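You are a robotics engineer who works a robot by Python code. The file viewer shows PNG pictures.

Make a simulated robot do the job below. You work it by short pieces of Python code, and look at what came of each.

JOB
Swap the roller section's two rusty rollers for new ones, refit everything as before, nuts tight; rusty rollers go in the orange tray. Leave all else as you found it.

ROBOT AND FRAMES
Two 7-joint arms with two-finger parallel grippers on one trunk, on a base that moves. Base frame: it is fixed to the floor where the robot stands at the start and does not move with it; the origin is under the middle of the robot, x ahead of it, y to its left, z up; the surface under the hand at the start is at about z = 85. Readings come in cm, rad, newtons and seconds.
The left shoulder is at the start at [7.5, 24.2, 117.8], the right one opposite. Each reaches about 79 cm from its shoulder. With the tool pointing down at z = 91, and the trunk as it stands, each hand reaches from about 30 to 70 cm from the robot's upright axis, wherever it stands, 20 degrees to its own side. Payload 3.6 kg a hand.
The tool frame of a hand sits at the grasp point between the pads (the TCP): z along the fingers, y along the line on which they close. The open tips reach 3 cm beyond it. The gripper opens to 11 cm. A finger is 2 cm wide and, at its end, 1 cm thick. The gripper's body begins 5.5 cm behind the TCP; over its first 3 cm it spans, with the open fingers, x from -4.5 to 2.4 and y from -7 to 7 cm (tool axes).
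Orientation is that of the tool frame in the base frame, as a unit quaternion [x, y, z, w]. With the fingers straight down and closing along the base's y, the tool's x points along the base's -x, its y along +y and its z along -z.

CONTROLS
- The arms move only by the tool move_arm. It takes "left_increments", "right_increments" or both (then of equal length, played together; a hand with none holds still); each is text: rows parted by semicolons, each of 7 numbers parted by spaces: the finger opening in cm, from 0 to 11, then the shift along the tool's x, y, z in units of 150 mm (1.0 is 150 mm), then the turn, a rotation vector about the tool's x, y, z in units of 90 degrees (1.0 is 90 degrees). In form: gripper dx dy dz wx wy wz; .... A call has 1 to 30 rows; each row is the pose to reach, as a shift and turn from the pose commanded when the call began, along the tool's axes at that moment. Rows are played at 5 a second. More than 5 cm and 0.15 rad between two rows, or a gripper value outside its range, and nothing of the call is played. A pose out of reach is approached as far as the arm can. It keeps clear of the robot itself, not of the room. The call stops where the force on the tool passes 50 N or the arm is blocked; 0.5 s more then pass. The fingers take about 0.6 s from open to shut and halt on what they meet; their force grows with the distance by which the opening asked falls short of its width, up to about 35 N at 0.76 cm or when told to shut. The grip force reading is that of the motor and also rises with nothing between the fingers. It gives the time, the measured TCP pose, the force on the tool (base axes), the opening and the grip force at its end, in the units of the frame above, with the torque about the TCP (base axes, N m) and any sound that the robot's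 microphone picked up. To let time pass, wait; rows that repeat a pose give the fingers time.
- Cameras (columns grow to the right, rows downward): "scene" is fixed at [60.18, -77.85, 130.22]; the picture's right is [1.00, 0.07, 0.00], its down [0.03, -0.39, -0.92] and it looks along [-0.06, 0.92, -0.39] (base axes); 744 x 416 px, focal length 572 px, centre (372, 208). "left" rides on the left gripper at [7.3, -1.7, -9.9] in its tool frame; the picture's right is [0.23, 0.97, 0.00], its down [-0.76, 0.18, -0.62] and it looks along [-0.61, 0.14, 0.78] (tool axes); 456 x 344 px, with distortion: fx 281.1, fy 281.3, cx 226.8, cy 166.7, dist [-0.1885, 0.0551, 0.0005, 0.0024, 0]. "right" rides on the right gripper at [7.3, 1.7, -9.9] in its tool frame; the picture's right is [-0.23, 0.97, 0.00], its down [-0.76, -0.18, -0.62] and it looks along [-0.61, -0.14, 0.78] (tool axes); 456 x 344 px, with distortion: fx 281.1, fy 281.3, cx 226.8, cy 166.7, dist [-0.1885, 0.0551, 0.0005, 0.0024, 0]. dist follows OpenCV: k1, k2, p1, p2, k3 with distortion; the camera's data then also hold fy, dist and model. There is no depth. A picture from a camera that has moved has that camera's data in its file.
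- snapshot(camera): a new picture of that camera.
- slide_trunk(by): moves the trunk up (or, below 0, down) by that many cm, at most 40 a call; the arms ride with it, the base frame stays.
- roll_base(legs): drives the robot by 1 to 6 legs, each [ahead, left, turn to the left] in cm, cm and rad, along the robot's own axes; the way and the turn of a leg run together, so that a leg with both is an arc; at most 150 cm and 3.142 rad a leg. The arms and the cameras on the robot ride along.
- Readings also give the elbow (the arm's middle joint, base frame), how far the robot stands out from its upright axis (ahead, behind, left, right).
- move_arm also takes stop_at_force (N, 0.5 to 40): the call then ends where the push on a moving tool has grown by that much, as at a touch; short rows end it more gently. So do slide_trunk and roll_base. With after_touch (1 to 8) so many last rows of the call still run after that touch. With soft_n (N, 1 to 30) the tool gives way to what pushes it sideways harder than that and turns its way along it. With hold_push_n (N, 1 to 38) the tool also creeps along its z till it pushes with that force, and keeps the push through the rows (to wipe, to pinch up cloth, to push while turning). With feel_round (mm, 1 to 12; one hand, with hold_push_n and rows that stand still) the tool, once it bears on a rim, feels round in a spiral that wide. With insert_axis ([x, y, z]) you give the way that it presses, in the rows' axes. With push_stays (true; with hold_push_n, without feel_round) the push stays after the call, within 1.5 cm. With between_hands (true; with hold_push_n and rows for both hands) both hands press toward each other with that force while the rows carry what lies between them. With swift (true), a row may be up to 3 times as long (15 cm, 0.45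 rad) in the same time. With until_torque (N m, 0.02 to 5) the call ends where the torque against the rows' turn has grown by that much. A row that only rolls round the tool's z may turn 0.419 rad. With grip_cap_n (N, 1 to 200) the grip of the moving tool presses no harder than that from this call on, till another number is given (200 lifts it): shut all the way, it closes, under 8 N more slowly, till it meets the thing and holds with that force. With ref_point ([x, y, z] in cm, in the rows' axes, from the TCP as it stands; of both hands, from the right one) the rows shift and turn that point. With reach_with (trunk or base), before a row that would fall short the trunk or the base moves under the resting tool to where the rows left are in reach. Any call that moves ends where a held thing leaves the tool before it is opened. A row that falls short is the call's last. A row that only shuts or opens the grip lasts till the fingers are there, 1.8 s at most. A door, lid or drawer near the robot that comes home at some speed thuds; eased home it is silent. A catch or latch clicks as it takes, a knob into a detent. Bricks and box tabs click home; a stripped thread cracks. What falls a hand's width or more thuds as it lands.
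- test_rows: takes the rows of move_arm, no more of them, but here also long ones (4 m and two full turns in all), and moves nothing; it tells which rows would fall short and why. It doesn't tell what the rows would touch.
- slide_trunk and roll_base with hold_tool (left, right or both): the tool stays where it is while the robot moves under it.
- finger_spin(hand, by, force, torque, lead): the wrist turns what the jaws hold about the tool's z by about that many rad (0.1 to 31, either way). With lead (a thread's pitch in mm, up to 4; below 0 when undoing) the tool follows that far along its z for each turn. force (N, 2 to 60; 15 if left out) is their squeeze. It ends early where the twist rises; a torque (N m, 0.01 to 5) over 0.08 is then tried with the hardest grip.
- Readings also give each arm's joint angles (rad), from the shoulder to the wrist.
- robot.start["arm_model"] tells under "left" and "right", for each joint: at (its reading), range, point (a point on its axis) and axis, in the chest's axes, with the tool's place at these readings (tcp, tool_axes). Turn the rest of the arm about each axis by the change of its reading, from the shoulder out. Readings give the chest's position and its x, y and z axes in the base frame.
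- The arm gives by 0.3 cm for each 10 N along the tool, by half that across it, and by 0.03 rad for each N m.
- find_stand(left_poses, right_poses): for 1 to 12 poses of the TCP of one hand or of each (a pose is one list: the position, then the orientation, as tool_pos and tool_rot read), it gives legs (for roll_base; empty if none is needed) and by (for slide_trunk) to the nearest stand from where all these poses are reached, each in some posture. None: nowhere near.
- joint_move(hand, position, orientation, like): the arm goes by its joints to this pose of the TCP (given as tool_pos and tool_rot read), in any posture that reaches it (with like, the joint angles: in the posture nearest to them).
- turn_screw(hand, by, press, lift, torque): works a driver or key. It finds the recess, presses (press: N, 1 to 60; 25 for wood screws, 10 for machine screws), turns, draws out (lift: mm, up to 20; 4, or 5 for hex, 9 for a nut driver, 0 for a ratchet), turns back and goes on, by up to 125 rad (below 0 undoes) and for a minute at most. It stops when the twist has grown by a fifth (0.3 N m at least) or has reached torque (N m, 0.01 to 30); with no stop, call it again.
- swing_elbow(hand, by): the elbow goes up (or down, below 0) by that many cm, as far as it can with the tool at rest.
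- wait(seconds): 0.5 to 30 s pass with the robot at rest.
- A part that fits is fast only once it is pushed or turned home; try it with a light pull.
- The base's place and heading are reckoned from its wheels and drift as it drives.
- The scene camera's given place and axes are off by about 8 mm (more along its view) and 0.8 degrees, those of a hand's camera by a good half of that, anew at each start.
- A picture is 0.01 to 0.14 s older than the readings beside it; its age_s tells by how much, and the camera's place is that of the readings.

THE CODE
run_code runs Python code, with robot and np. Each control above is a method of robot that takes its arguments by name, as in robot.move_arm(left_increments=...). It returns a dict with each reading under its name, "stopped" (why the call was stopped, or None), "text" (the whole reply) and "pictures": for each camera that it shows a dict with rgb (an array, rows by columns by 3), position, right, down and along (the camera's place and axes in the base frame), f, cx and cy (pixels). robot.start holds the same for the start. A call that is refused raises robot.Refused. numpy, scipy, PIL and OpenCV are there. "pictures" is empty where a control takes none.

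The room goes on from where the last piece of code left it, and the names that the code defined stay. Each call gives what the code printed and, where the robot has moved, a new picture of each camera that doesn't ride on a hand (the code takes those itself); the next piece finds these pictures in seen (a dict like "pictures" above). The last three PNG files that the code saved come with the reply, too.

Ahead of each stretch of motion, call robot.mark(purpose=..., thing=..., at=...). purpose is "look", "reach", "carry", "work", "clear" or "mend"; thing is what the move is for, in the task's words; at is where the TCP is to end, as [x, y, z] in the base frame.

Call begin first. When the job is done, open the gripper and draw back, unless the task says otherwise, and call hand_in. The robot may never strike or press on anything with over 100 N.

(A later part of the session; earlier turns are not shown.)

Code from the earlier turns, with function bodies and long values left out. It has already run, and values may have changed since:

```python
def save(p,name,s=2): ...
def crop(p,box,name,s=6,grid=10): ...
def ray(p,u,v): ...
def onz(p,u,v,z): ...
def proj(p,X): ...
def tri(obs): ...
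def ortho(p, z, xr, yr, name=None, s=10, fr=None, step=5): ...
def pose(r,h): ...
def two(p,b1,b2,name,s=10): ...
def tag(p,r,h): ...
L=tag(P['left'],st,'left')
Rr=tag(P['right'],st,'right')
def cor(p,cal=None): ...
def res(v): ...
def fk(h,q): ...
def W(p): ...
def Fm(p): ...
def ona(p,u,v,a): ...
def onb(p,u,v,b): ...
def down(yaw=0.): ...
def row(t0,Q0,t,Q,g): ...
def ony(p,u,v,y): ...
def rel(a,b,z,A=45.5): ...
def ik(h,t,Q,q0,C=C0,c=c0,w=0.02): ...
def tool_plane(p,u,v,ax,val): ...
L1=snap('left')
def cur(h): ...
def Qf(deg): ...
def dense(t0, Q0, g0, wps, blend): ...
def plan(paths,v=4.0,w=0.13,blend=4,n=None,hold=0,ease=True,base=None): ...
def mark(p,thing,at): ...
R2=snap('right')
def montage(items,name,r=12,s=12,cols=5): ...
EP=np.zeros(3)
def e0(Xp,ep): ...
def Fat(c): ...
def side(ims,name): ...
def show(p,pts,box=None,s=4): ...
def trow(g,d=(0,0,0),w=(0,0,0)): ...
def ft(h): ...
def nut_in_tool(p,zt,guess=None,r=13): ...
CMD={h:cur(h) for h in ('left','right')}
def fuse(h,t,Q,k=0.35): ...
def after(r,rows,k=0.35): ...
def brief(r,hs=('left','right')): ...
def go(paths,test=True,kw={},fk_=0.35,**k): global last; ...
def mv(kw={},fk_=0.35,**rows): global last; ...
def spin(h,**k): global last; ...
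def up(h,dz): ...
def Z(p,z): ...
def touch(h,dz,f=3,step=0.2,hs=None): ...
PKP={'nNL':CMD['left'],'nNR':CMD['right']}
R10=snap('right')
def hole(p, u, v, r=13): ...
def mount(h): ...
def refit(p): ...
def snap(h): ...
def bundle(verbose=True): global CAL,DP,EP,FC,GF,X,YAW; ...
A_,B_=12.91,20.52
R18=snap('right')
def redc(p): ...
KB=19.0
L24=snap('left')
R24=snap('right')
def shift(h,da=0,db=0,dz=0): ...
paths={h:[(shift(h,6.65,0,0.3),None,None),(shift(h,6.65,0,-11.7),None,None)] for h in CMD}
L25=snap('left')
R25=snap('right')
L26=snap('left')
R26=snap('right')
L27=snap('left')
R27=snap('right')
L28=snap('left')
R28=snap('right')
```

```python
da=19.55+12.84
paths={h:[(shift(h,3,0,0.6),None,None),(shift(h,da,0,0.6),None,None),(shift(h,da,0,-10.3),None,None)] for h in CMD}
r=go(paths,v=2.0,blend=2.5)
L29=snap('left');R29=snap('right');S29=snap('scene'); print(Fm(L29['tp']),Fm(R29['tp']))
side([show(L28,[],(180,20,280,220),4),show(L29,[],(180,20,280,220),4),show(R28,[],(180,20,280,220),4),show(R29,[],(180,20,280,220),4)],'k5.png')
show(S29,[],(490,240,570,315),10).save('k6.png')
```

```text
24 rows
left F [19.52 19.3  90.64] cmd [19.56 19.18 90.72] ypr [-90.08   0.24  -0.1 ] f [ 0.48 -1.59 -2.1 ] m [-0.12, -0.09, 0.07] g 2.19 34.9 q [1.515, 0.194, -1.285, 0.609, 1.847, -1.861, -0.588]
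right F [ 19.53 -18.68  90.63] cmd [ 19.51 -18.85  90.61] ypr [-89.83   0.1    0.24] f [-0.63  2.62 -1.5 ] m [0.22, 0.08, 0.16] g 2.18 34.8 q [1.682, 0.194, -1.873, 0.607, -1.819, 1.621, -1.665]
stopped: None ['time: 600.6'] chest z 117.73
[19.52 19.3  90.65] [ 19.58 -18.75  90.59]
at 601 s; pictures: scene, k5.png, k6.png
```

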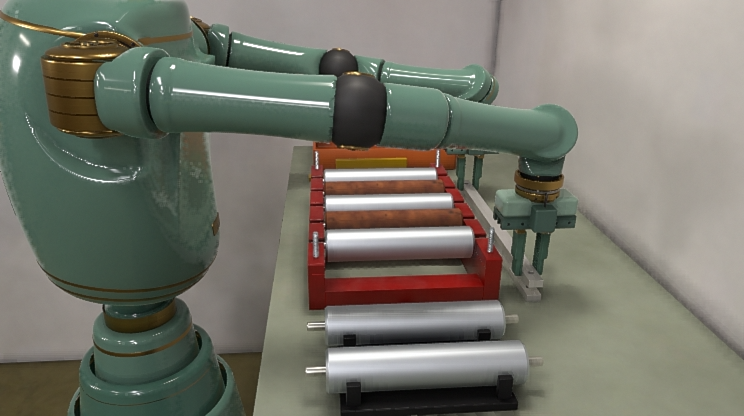

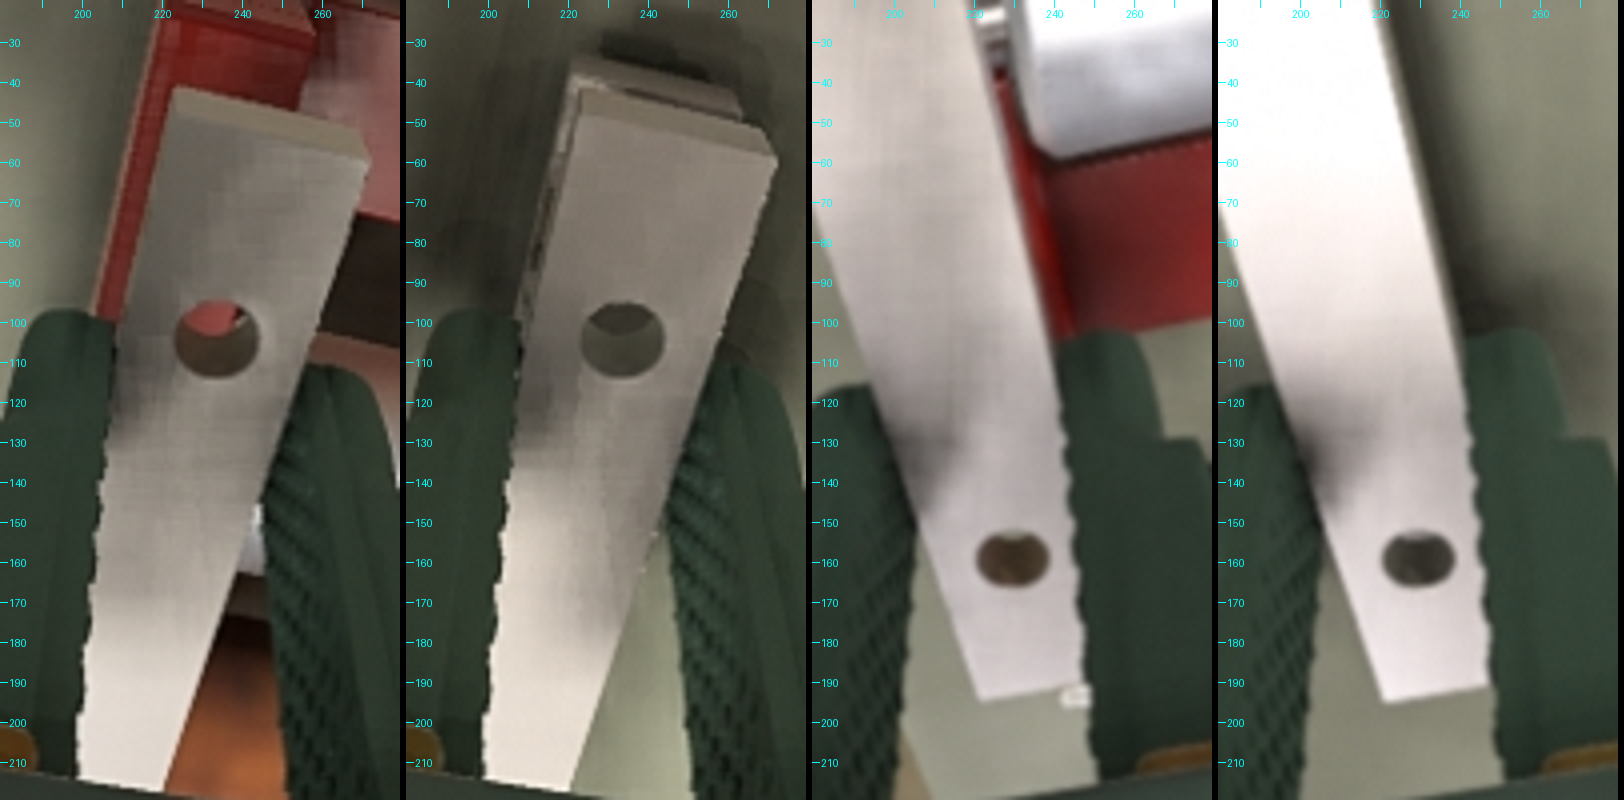

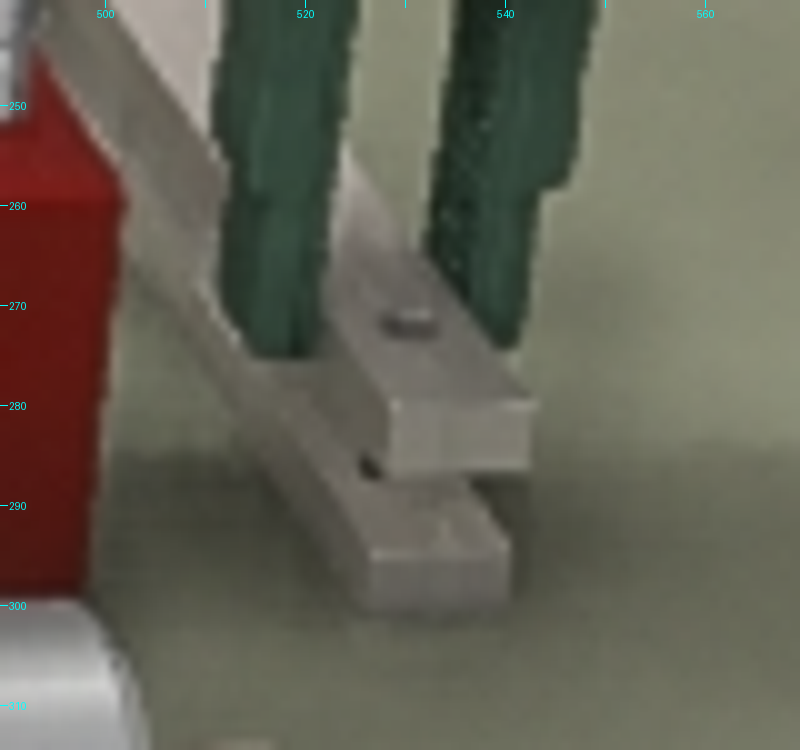

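```python
n=11; rows={}
for h,k in (('left',1.0),('right',1.18)):
    d=CMD[h][1].inv().apply([0,0,-1.]); rows[h]=[trow(0,d*0.14*(i+1)*k) for i in range(n)]
r=mv(kw=dict(stop_at_force=3),**rows)
PKP['kN']={h:CMD[h] for h in CMD}
L30=snap('left');R30=snap('right'); print(Fm(L30['tp']),Fm(R30['tp']))
def ortho0(p,*a,**k):
    return ortho(cor(p),*a,fr=(lambda P_: e0(W(P_),EP)) if (p['epoch']==0 or p['cam']=='scene') else W,**k)
side([ortho0(L,91,(-22,22),(36,64),None,18),ortho0(L1,91,(-22,22),(36,64),None,18),ortho0(L1,85.3,(-22,22),(36,64),None,18)],'t1.png')
side([ortho0(R2,88.65,(-17,17),(-46,-27),None,26,step=1),ortho0(R10,88.65,(-17,17),(-46,-27),None,26,step=1),ortho0(R18,88.65,(-17,17),(-46,-27),None,26,step=1)],'t2.png')
```

```text
left F [19.44 19.2  89.52] cmd [19.44 19.2  89.52] ypr [-90.24   0.09   0.08] f [ 0.03  0.2  -0.7 ] m [-0.15, -0.05, -0.13] g 2.19 35.2 q [1.501, 0.18, -1.286, 0.586, 1.826, -1.836, -0.613]
right F [ 19.45 -18.96  89.5 ] cmd [ 19.45 -18.96  89.5 ] ypr [-90.24   0.01   0.16] f [ 0.65 -0.4  -0.8 ] m [0.31, 0.06, 0.01] g 2.18 34.8 q [1.662, 0.195, -1.871, 0.609, -1.82, 1.597, -1.646]
stopped: stopped in row 9 (right hand): the force on the tool changed by as much as was asked; the commanded pose now lies on the row's line, as far along as the tool got ['time: 602.9', "stopped in row 9 (right hand): the force on the tool changed by as much as was asked; the commanded pose now lies on the row's line, as far along as the tool got"] chest z 117.73
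[19.5  19.24 89.57] [ 19.44 -18.91  89.51]
at 603 s; pictures: scene, t1.png, t2.png
```

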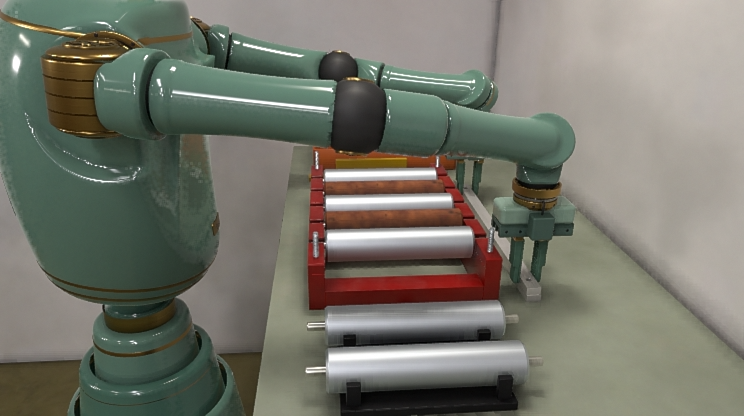

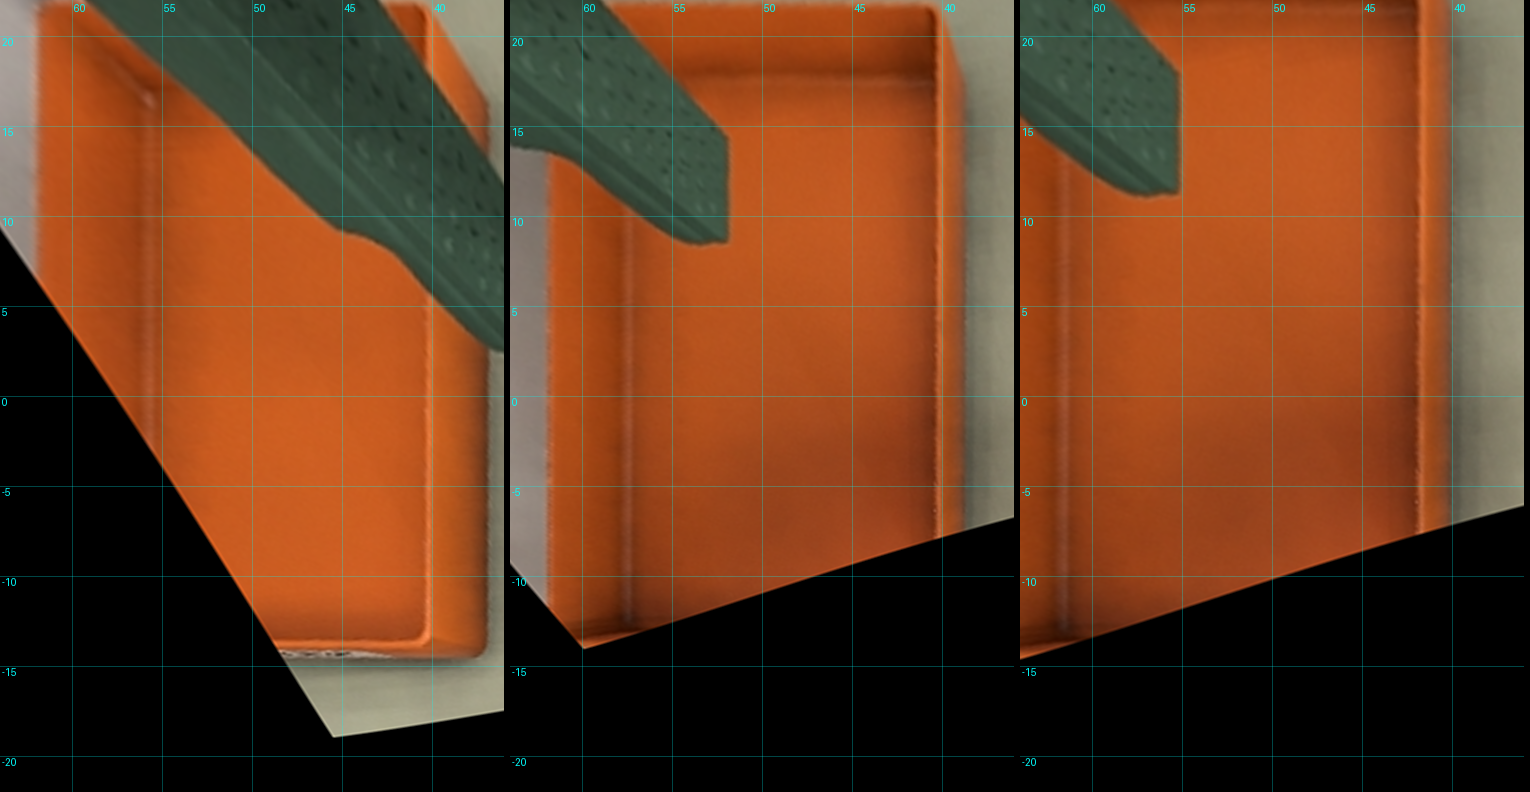

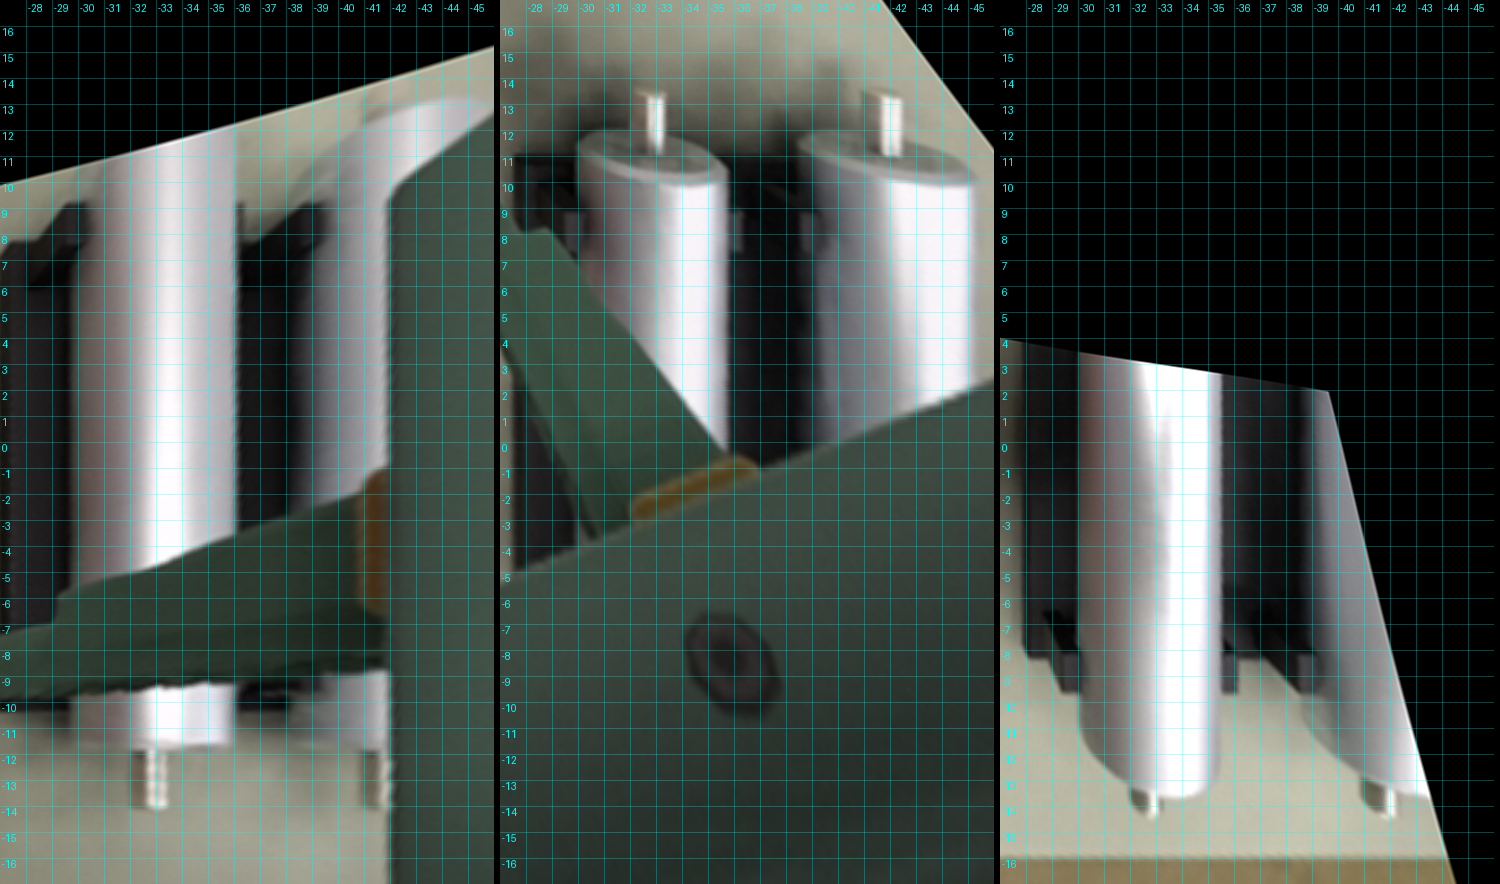

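```python
mark('clear','near keeper bar',CMD['left'][0])
r=mv(left=[trow(3.6),trow(3.6)],right=[trow(3.6),trow(3.6)])
S31=snap('scene');L31=snap('left');R31=snap('right')
mark('reach','rusty roller and new roller',W([0,-7.5,93.2]))
r=go({'left':[(W([19.5,19.2,100.5]),CMD['left'][1],3.6),(W([16,15,104]),None,None),(W([0,-7.5,104]),Qf(0),6.4),(W([0,-7.5,99.5]),None,None)],
      'right':[(W([19.5,-19,100.5]),CMD['right'][1],3.6),(W([16,-23,104]),None,None),(W([-0.3,-32.7,104]),None,None),(W([-0.3,-32.7,100]),Qf(-180),6.6),(W([-0.3,-32.7,97]),None,None)]},v=3.8,blend=4)
L32=snap('left');R32=snap('right');S32=snap('scene'); print(Fm(L32['tp']),Fm(R32['tp']))
side([show(L32,[],None,2),show(R32,[],None,2)],'u1.png')
side([ortho0(L32,91.45,(-8,16),(-18,3),None,36,step=1),ortho0(R32,88.65,(-16,8),(-44,-26),None,36,step=1)],'u2.png')
```

```text
left F [19.52 19.21 89.6 ] cmd [19.47 19.2  89.55] ypr [-89.99   0.17   0.15] f [ 1.19 -0.17 -0.7 ] m [0.0, 0.03, -0.01] g 3.6 0.0 q [1.499, 0.185, -1.286, 0.593, 1.827, -1.84, -0.602]
right F [ 19.34 -18.85  89.43] cmd [ 19.41 -18.92  89.48] ypr [-90.24   0.1    0.24] f [ 0.1  -0.01 -0.6 ] m [0.0, 0.01, -0.01] g 3.64 0.0 q [1.663, 0.199, -1.871, 0.618, -1.82, 1.597, -1.642]
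stopped: None ['time: 604.6'] chest z 117.74
18 rows
left F [ 0.11 -7.66 99.73] cmd [ 0.04 -7.56 99.58] ypr [ 0.34  0.   -0.  ] f [-0.61  0.69  0.7 ] m [0.04, -0.03, 0.01] g 6.38 0.1 q [1.899, -0.056, -1.749, 1.353, 2.307, -1.717, 1.909]
right F [ -0.33 -33.05  97.08] cmd [ -0.31 -32.82  97.03] ypr [-179.77   -0.24   -0.1 ] f [-0.52 -0.13  0.4 ] m [0.01, 0.02, 0.0] g 6.58 0.1 q [1.908, 1.126, -1.841, 1.913, -2.072, 1.737, 0.239]
stopped: None ['time: 608.7'] chest z 117.84
[ 0.09 -7.72 99.75] [ -0.39 -33.05  97.08]
at 609 s; pictures: scene, u1.png, u2.png
```

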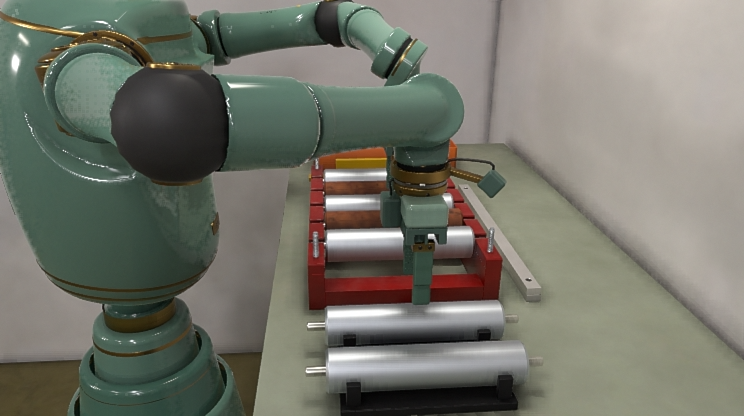

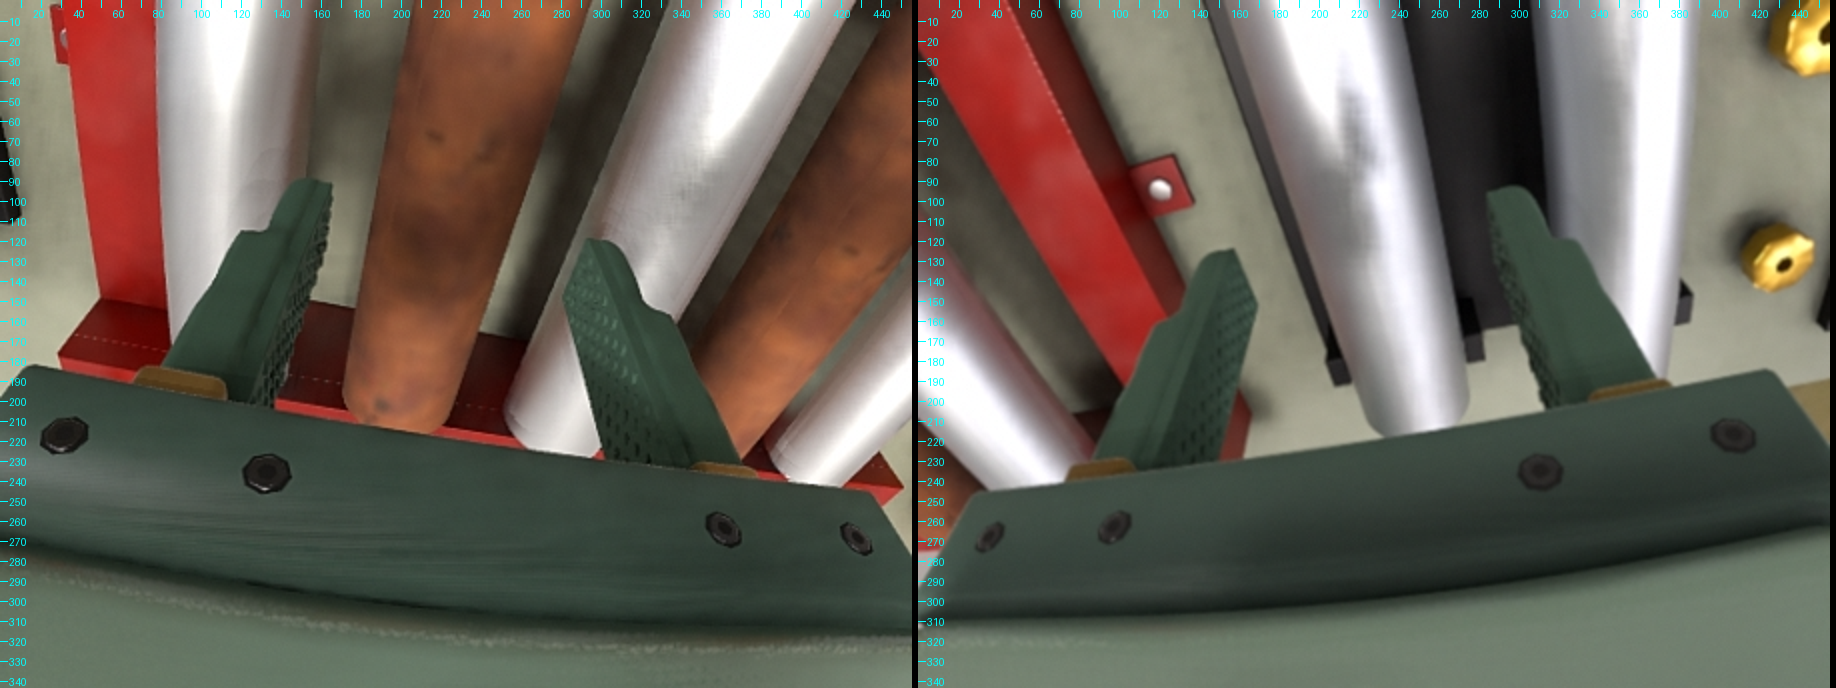

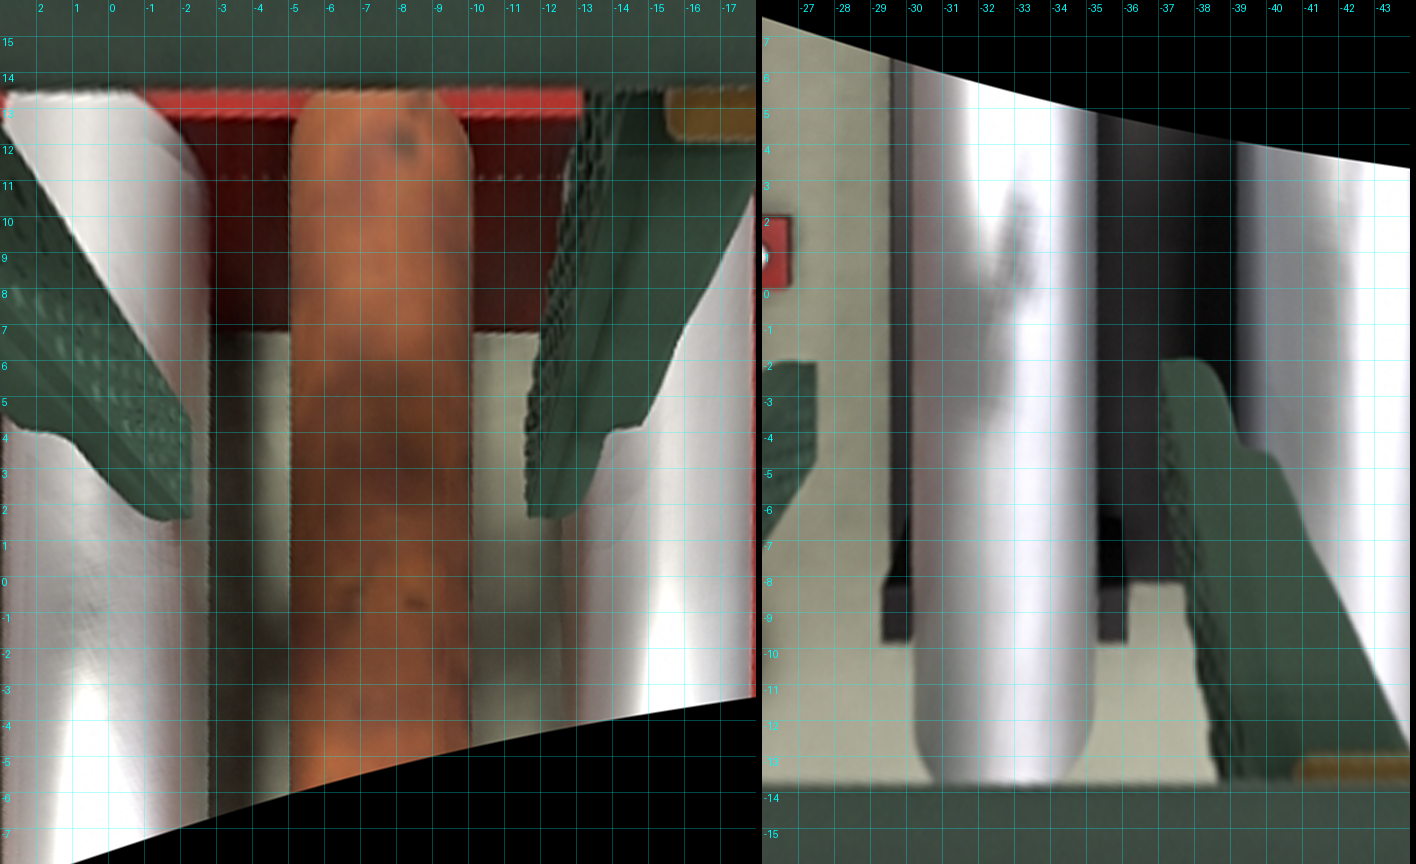

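```python
r=go({'left':[(W([0,-7.5,96]),Qf(-0.15),6.1),(W([0,-7.5,92.9]),None,None)],'right':[(W([-0.3,-32.6,94]),Qf(-180.1),6.4),(W([-0.3,-32.6,90.15]),None,None)]},v=1.8)
r=mv(left=[trow(5.2),trow(0),trow(0)],right=[trow(5.2),trow(0),trow(0)])
L33=snap('left');R33=snap('right');S33=snap('scene'); print(Fm(L33['tp']),Fm(R33['tp']))
side([show(L33,[],None,2),show(R33,[],None,2)],'u3.png')
side([ortho0(Rr,92.5,(-16,-11),(-18,10),None,50,step=1)],'u4.png')
side([ortho0(R10,92.5,(11,16),(-18,0),None,70,step=1)],'u5.png')
```

```text
6 rows
left F [ 0.2  -7.62 93.02] cmd [ 0.07 -7.54 92.94] ypr [ 0.34  0.11 -0.01] f [0.03 0.91 0.1 ] m [0.0, 0.01, 0.0] g 6.11 0.0 q [1.766, -0.068, -1.805, 1.333, 2.152, -1.616, 1.874]
right F [ -0.15 -32.51  90.19] cmd [ -0.25 -32.57  90.16] ypr [-179.66   -0.23    0.02] f [-0.44 -0.24 -0.5 ] m [0.01, -0.02, -0.03] g 6.41 0.0 q [1.738, 1.087, -1.852, 1.873, -2.112, 1.564, 0.328]
stopped: None ['time: 610.2'] chest z 117.84
left F [ 0.23 -7.56 93.03] cmd [ 0.13 -7.55 92.97] ypr [-0.24  0.11 -0.12] f [1.56 0.99 2.5 ] m [0.01, -0.01, -0.01] g 4.94 34.5 q [1.765, -0.063, -1.801, 1.339, 2.147, -1.613, 1.864]
right F [ -0.13 -32.54  90.19] cmd [ -0.21 -32.56  90.17] ypr [180.    -0.02  -0.23] f [ 0.59 -2.21  1.3 ] m [-0.01, 0.0, 0.03] g 4.91 34.9 q [1.738, 1.086, -1.85, 1.869, -2.112, 1.566, 0.332]
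stopped: None ['time: 611.4'] chest z 117.84
[ 0.21 -7.54 93.04] [ -0.08 -32.62  90.2 ]
at 611 s; pictures: scene, u3.png, u4.png, u5.png
```

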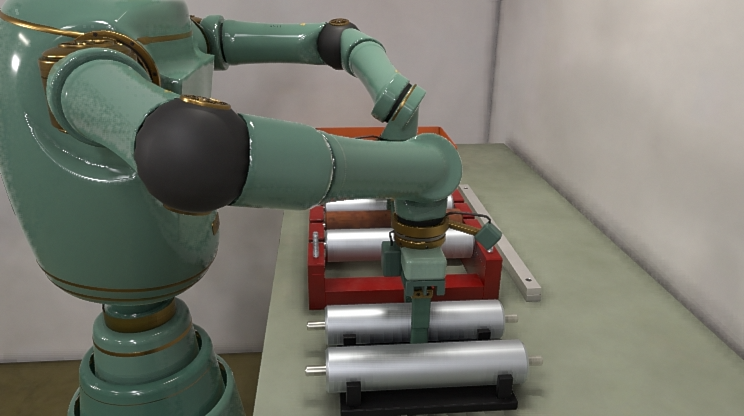

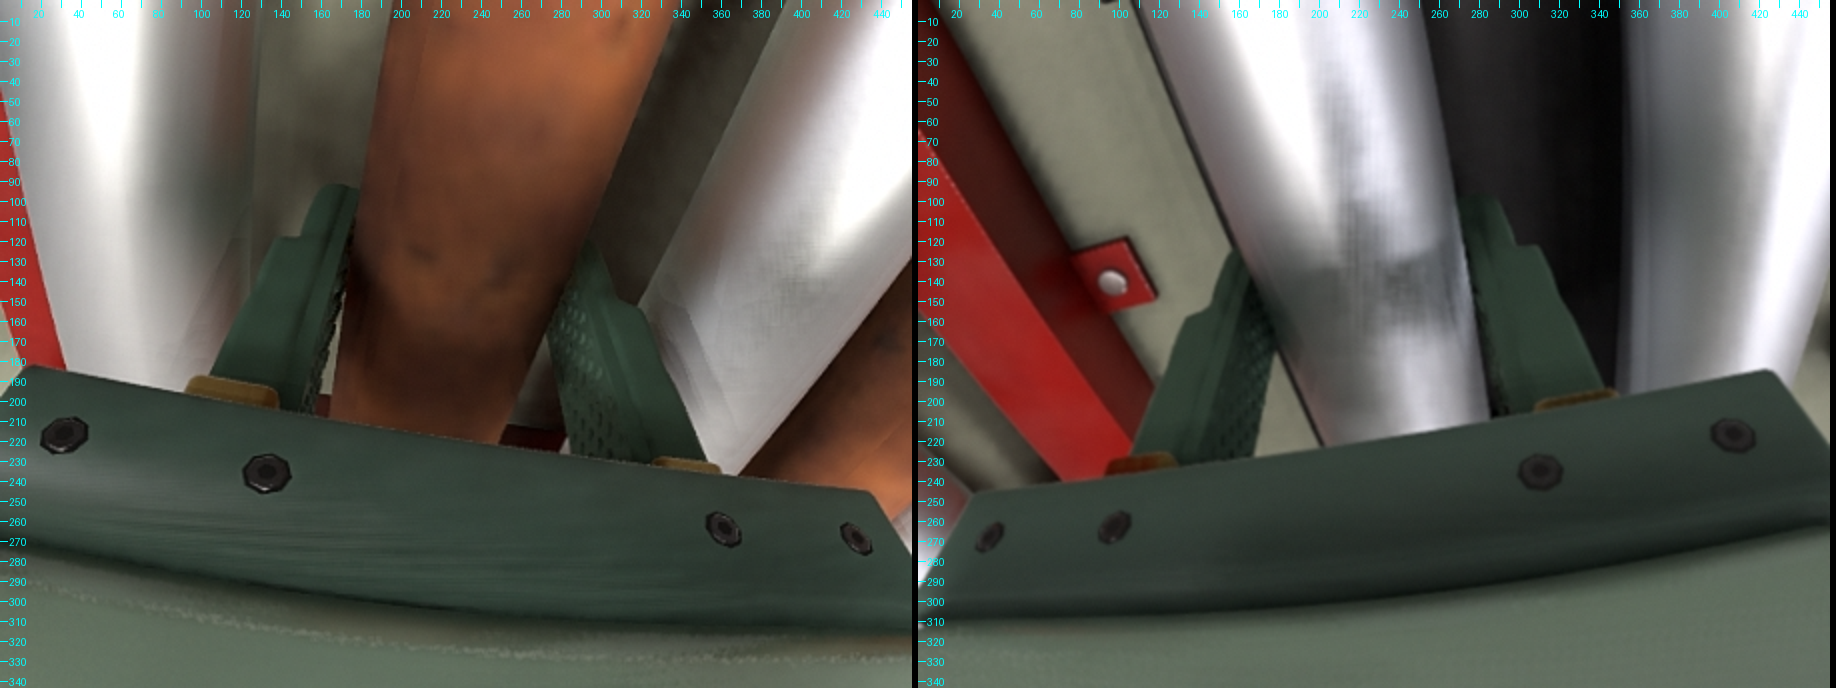

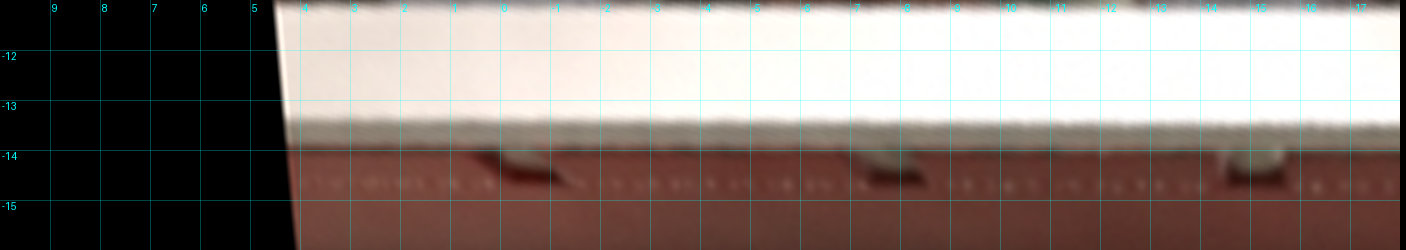

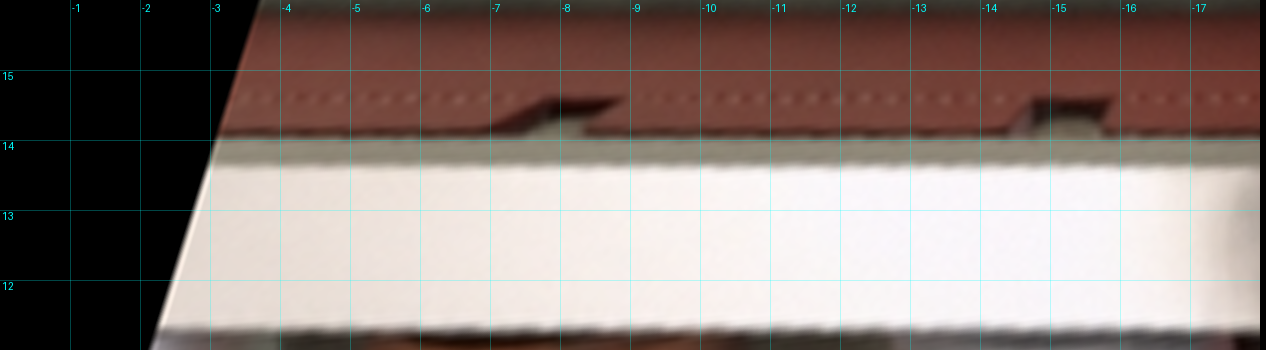

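```python
mark('carry','rusty roller and new roller',W([4,55.3,89.4]))
r=go({h:[(up(h,3.6),None,None)] for h in CMD},v=0.7,kw=dict(stop_at_force=20))
L34=snap('left');R34=snap('right');S34=snap('scene'); print(Fm(L34['tp']),Fm(R34['tp']))
side([show(L34,[],None,2),show(R34,[],None,2)],'u3.png')
```

```text
8 rows
left F [ 0.13 -7.7  96.54] cmd [ 0.13 -7.6  96.56] ypr [-0.12  0.11 -0.12] f [ 1.19 -0.17 -5.1 ] m [0.0, 0.02, 0.04] g 4.94 35.2 q [1.834, -0.054, -1.772, 1.36, 2.227, -1.663, 1.887]
right F [ -0.27 -32.65  93.86] cmd [ -0.23 -32.59  93.8 ] ypr [180.    -0.02  -0.23] f [-0.51  0.68 -5.1 ] m [0.03, -0.03, 0.02] g 4.91 35.1 q [1.817, 1.108, -1.831, 1.901, -2.096, 1.665, 0.288]
stopped: None ['time: 613.6'] chest z 117.85
[ 0.11 -7.65 96.51] [ -0.23 -32.69  93.82]
at 614 s; pictures: scene, u3.png
```

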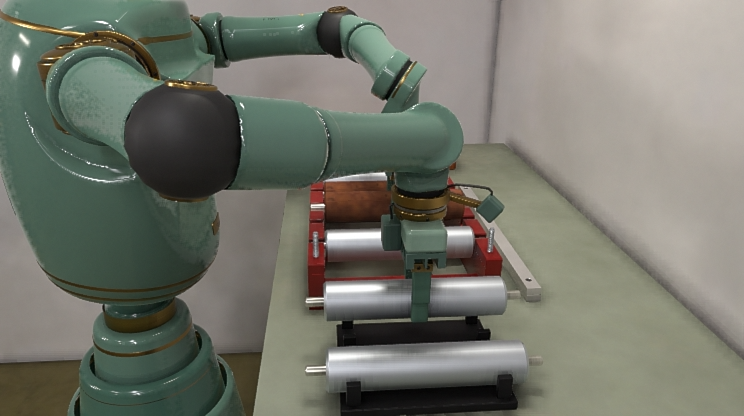

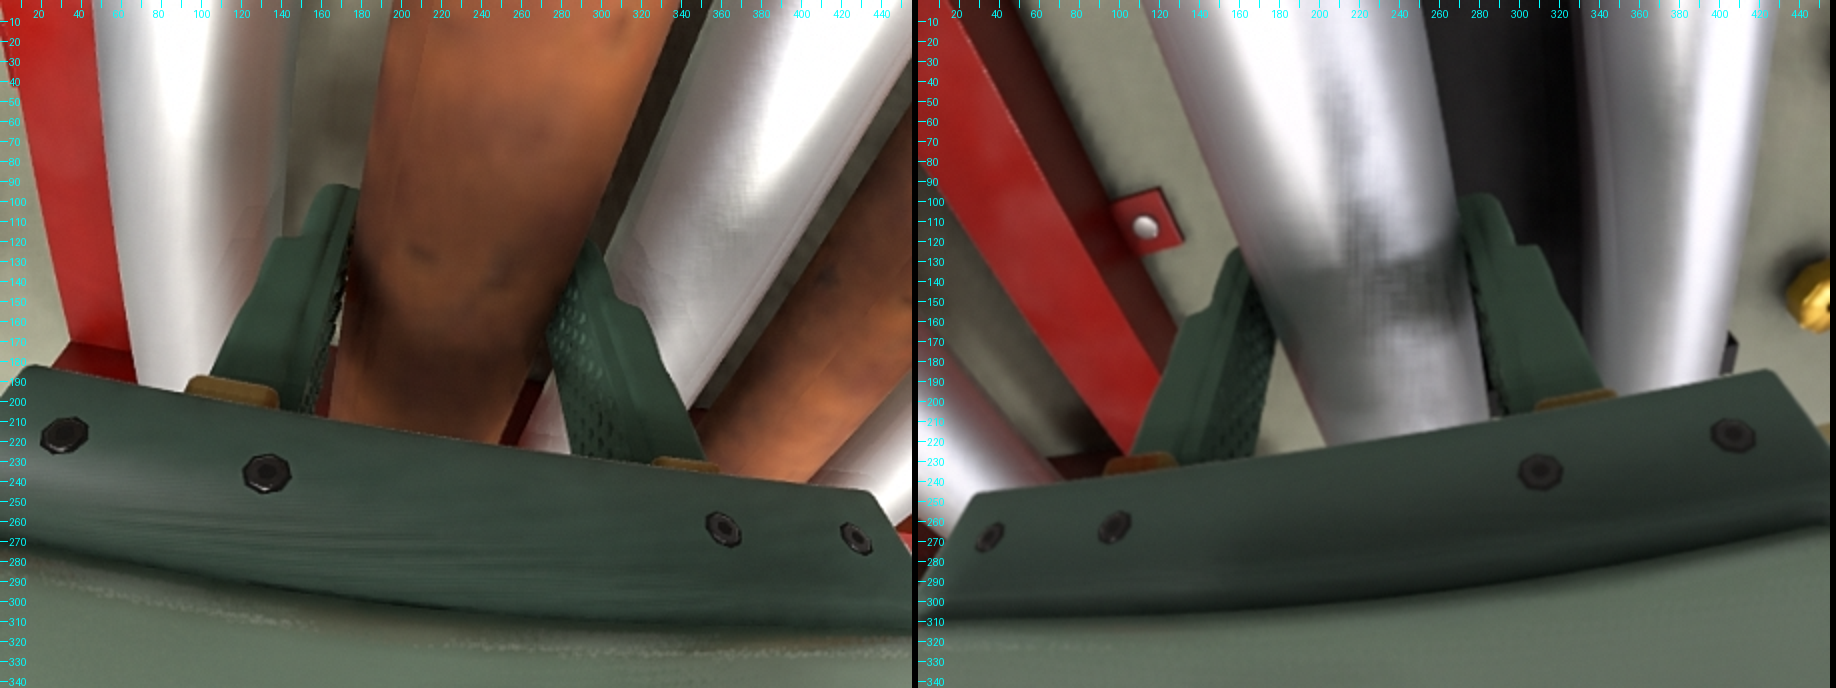

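```python
r=go({'left':[(up('left',5.6),None,None),(W([4,55.3,101.5]),Qf(0),None),(W([4,55.3,90.4]),None,None)],
      'right':[(up('right',8.2),None,None),(W([0.2,-7.53,102]),Qf(-180),None),(W([0.2,-7.53,97.2]),None,None)]},v=2.9,blend=4)
L35=snap('left');R35=snap('right');S35=snap('scene'); print(Fm(L35['tp']),Fm(R35['tp']))
side([show(L35,[],None,2),show(R35,[],None,2)],'u3.png')
show(S35,[W([s*a,-7.55,z]) for s in (-1,1) for a,z in ((11.75,92.5),(11.4,95.65),(13.75,95.65))],(295,165,505,255),7).save('u4.png')
```

```text
29 rows
left F [ 4.24 55.39 90.4 ] cmd [ 4.08 55.33 90.4 ] ypr [0.34 0.12 0.11] f [-0.08  0.11 -5.5 ] m [-0.04, 0.0, -0.02] g 4.94 35.2 q [1.562, 1.171, -1.611, 1.161, 2.079, -1.641, 0.487]
right F [ 0.31 -7.47 97.22] cmd [ 0.24 -7.51 97.21] ypr [180.    -0.02  -0.23] f [ 0.45  0.34 -4.6 ] m [0.03, -0.01, 0.0] g 4.91 35.1 q [1.798, 0.442, -1.702, 1.782, -2.075, 1.763, 0.789]
stopped: None ['time: 620.2'] chest z 117.92
[ 4.13 55.37 90.37] [ 0.31 -7.49 97.2 ]
at 620 s; pictures: scene, u3.png, u4.png
```

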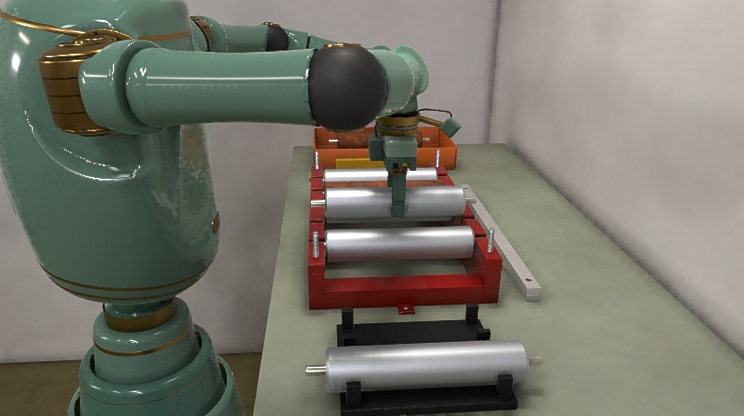

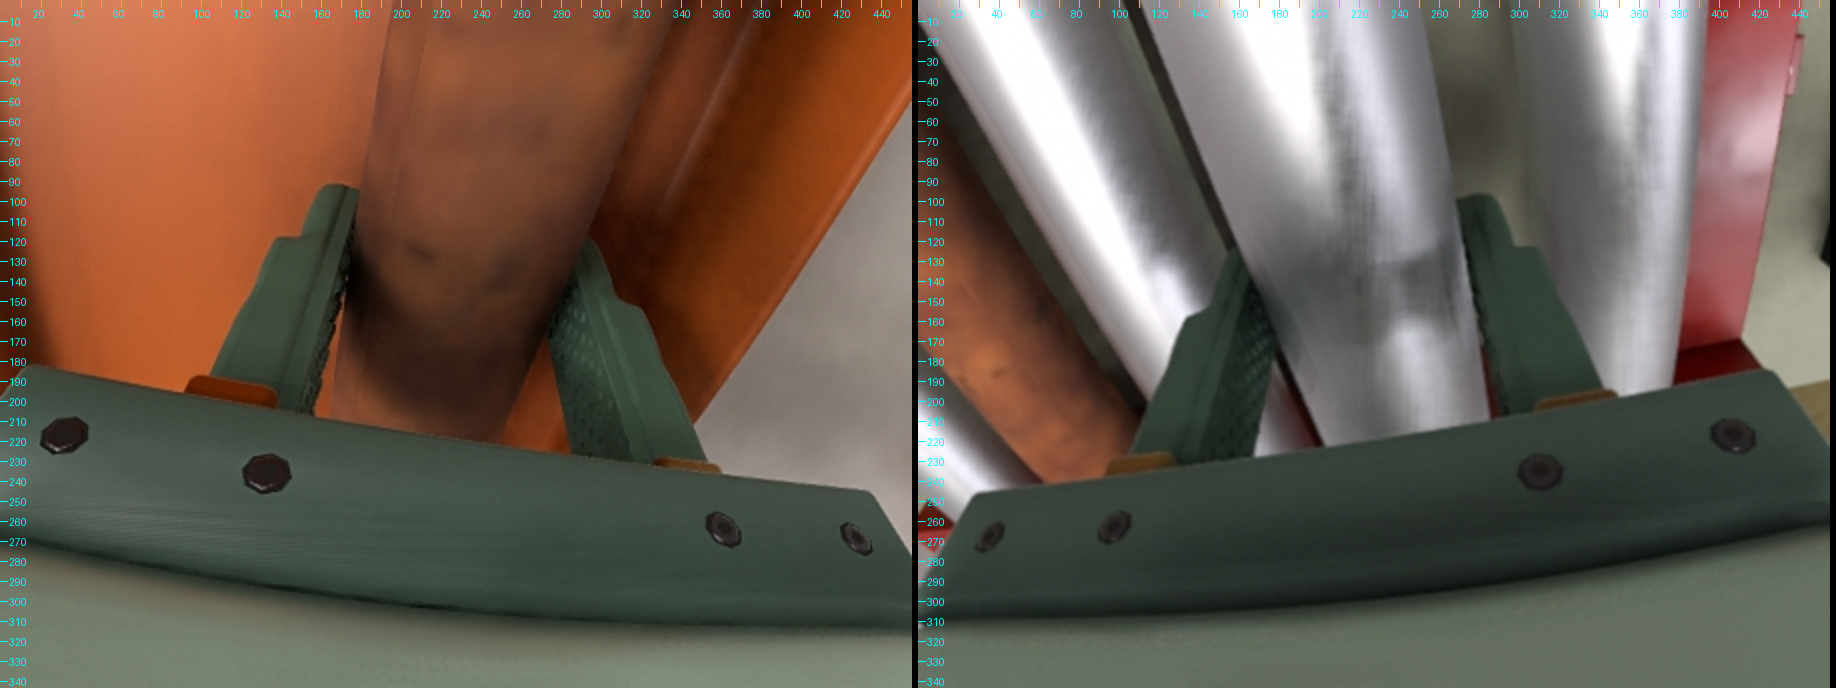

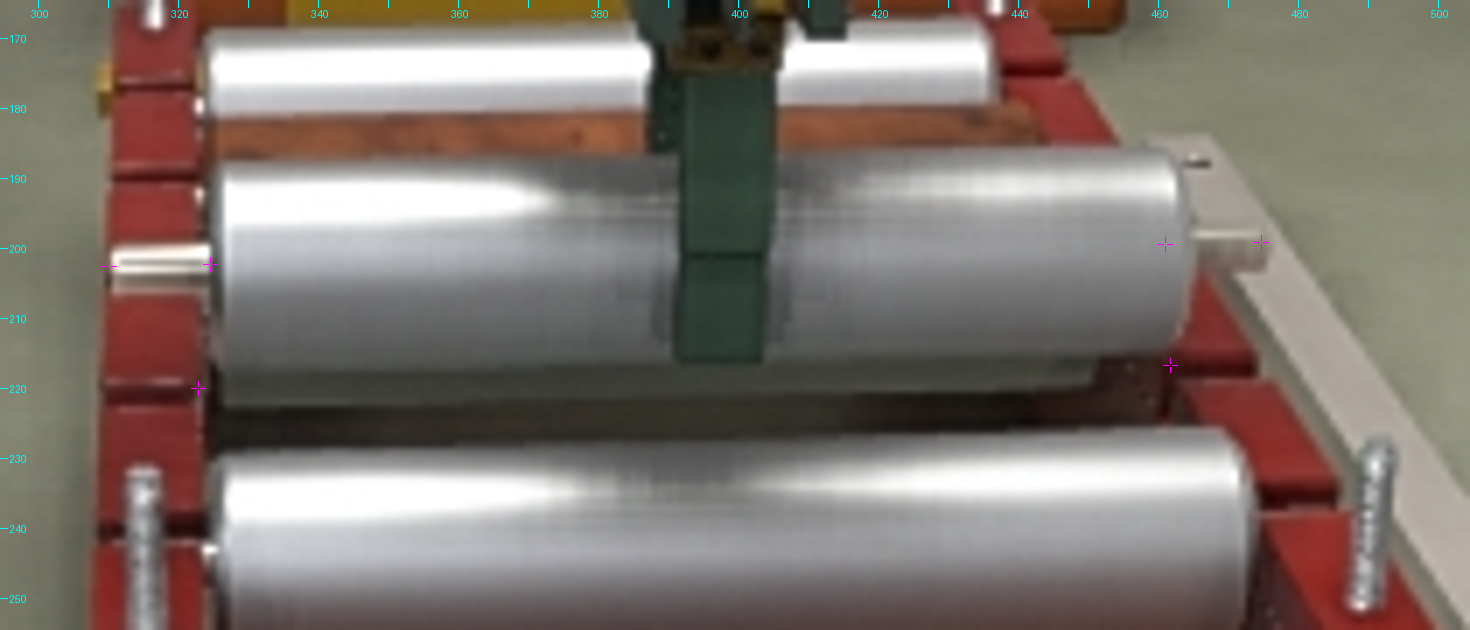

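```python
mark('carry','new roller',W([0.2,-7.55,92.95]))
r=go({'right':[(shift('right',-0.09,-0.04,-0.8),None,None),(shift('right',-0.09,-0.04,-4.8),None,None)]},v=0.33,blend=0.3,ease=False,kw=dict(stop_at_force=5))
mark('carry','rusty roller',W([4,55.3,89.4]))
r=touch('left',1.8,f=4)
L36=snap('left');R36=snap('right');S36=snap('scene'); print(Fm(L36['tp']),Fm(R36['tp']))
show(S36,[W([s*a,-7.55,z]) for s in (-1,1) for a,z in ((11.75,92.5),(11.4,91.45))],(295,165,505,255),7).save('u4.png')
```

```text
15 rows
right F [ 0.27 -7.38 93.06] cmd [ 0.27 -7.38 93.06] ypr [180.    -0.02  -0.34] f [-0.02 -0.81 -2.9 ] m [0.01, 0.03, -0.01] g 4.91 35.3 q [1.717, 0.435, -1.733, 1.768, -2.128, 1.695, 0.824]
stopped: stopped in row 15 (right hand): the force on the tool changed by as much as was asked; the commanded pose now lies on the row's line, as far along as the tool got ['time: 623.6', "stopped in row 15 (right hand): the force on the tool changed by as much as was asked; the commanded pose now lies on the row's line, as far along as the tool got"] chest z 117.92
left F [ 4.08 55.46 89.52] cmd [ 4.08 55.46 89.52] ypr [0.34 0.12 0.11] f [-0.62 -0.11 -6.5 ] m [-0.02, -0.01, 0.0] g 4.94 34.4 q [1.541, 1.168, -1.609, 1.154, 2.068, -1.616, 0.473]
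stopped: stopped in row 7 (left hand): the force on the tool changed by as much as was asked; the commanded pose now lies on the row's line, as far along as the tool got ['time: 625.5', "stopped in row 7 (left hand): the force on the tool changed by as much as was asked; the commanded pose now lies on the row's line, as far along as the tool got"] chest z 117.92
[ 4.03 55.46 89.5 ] [ 0.3  -7.44 93.07]
at 626 s; pictures: scene, u4.png
```

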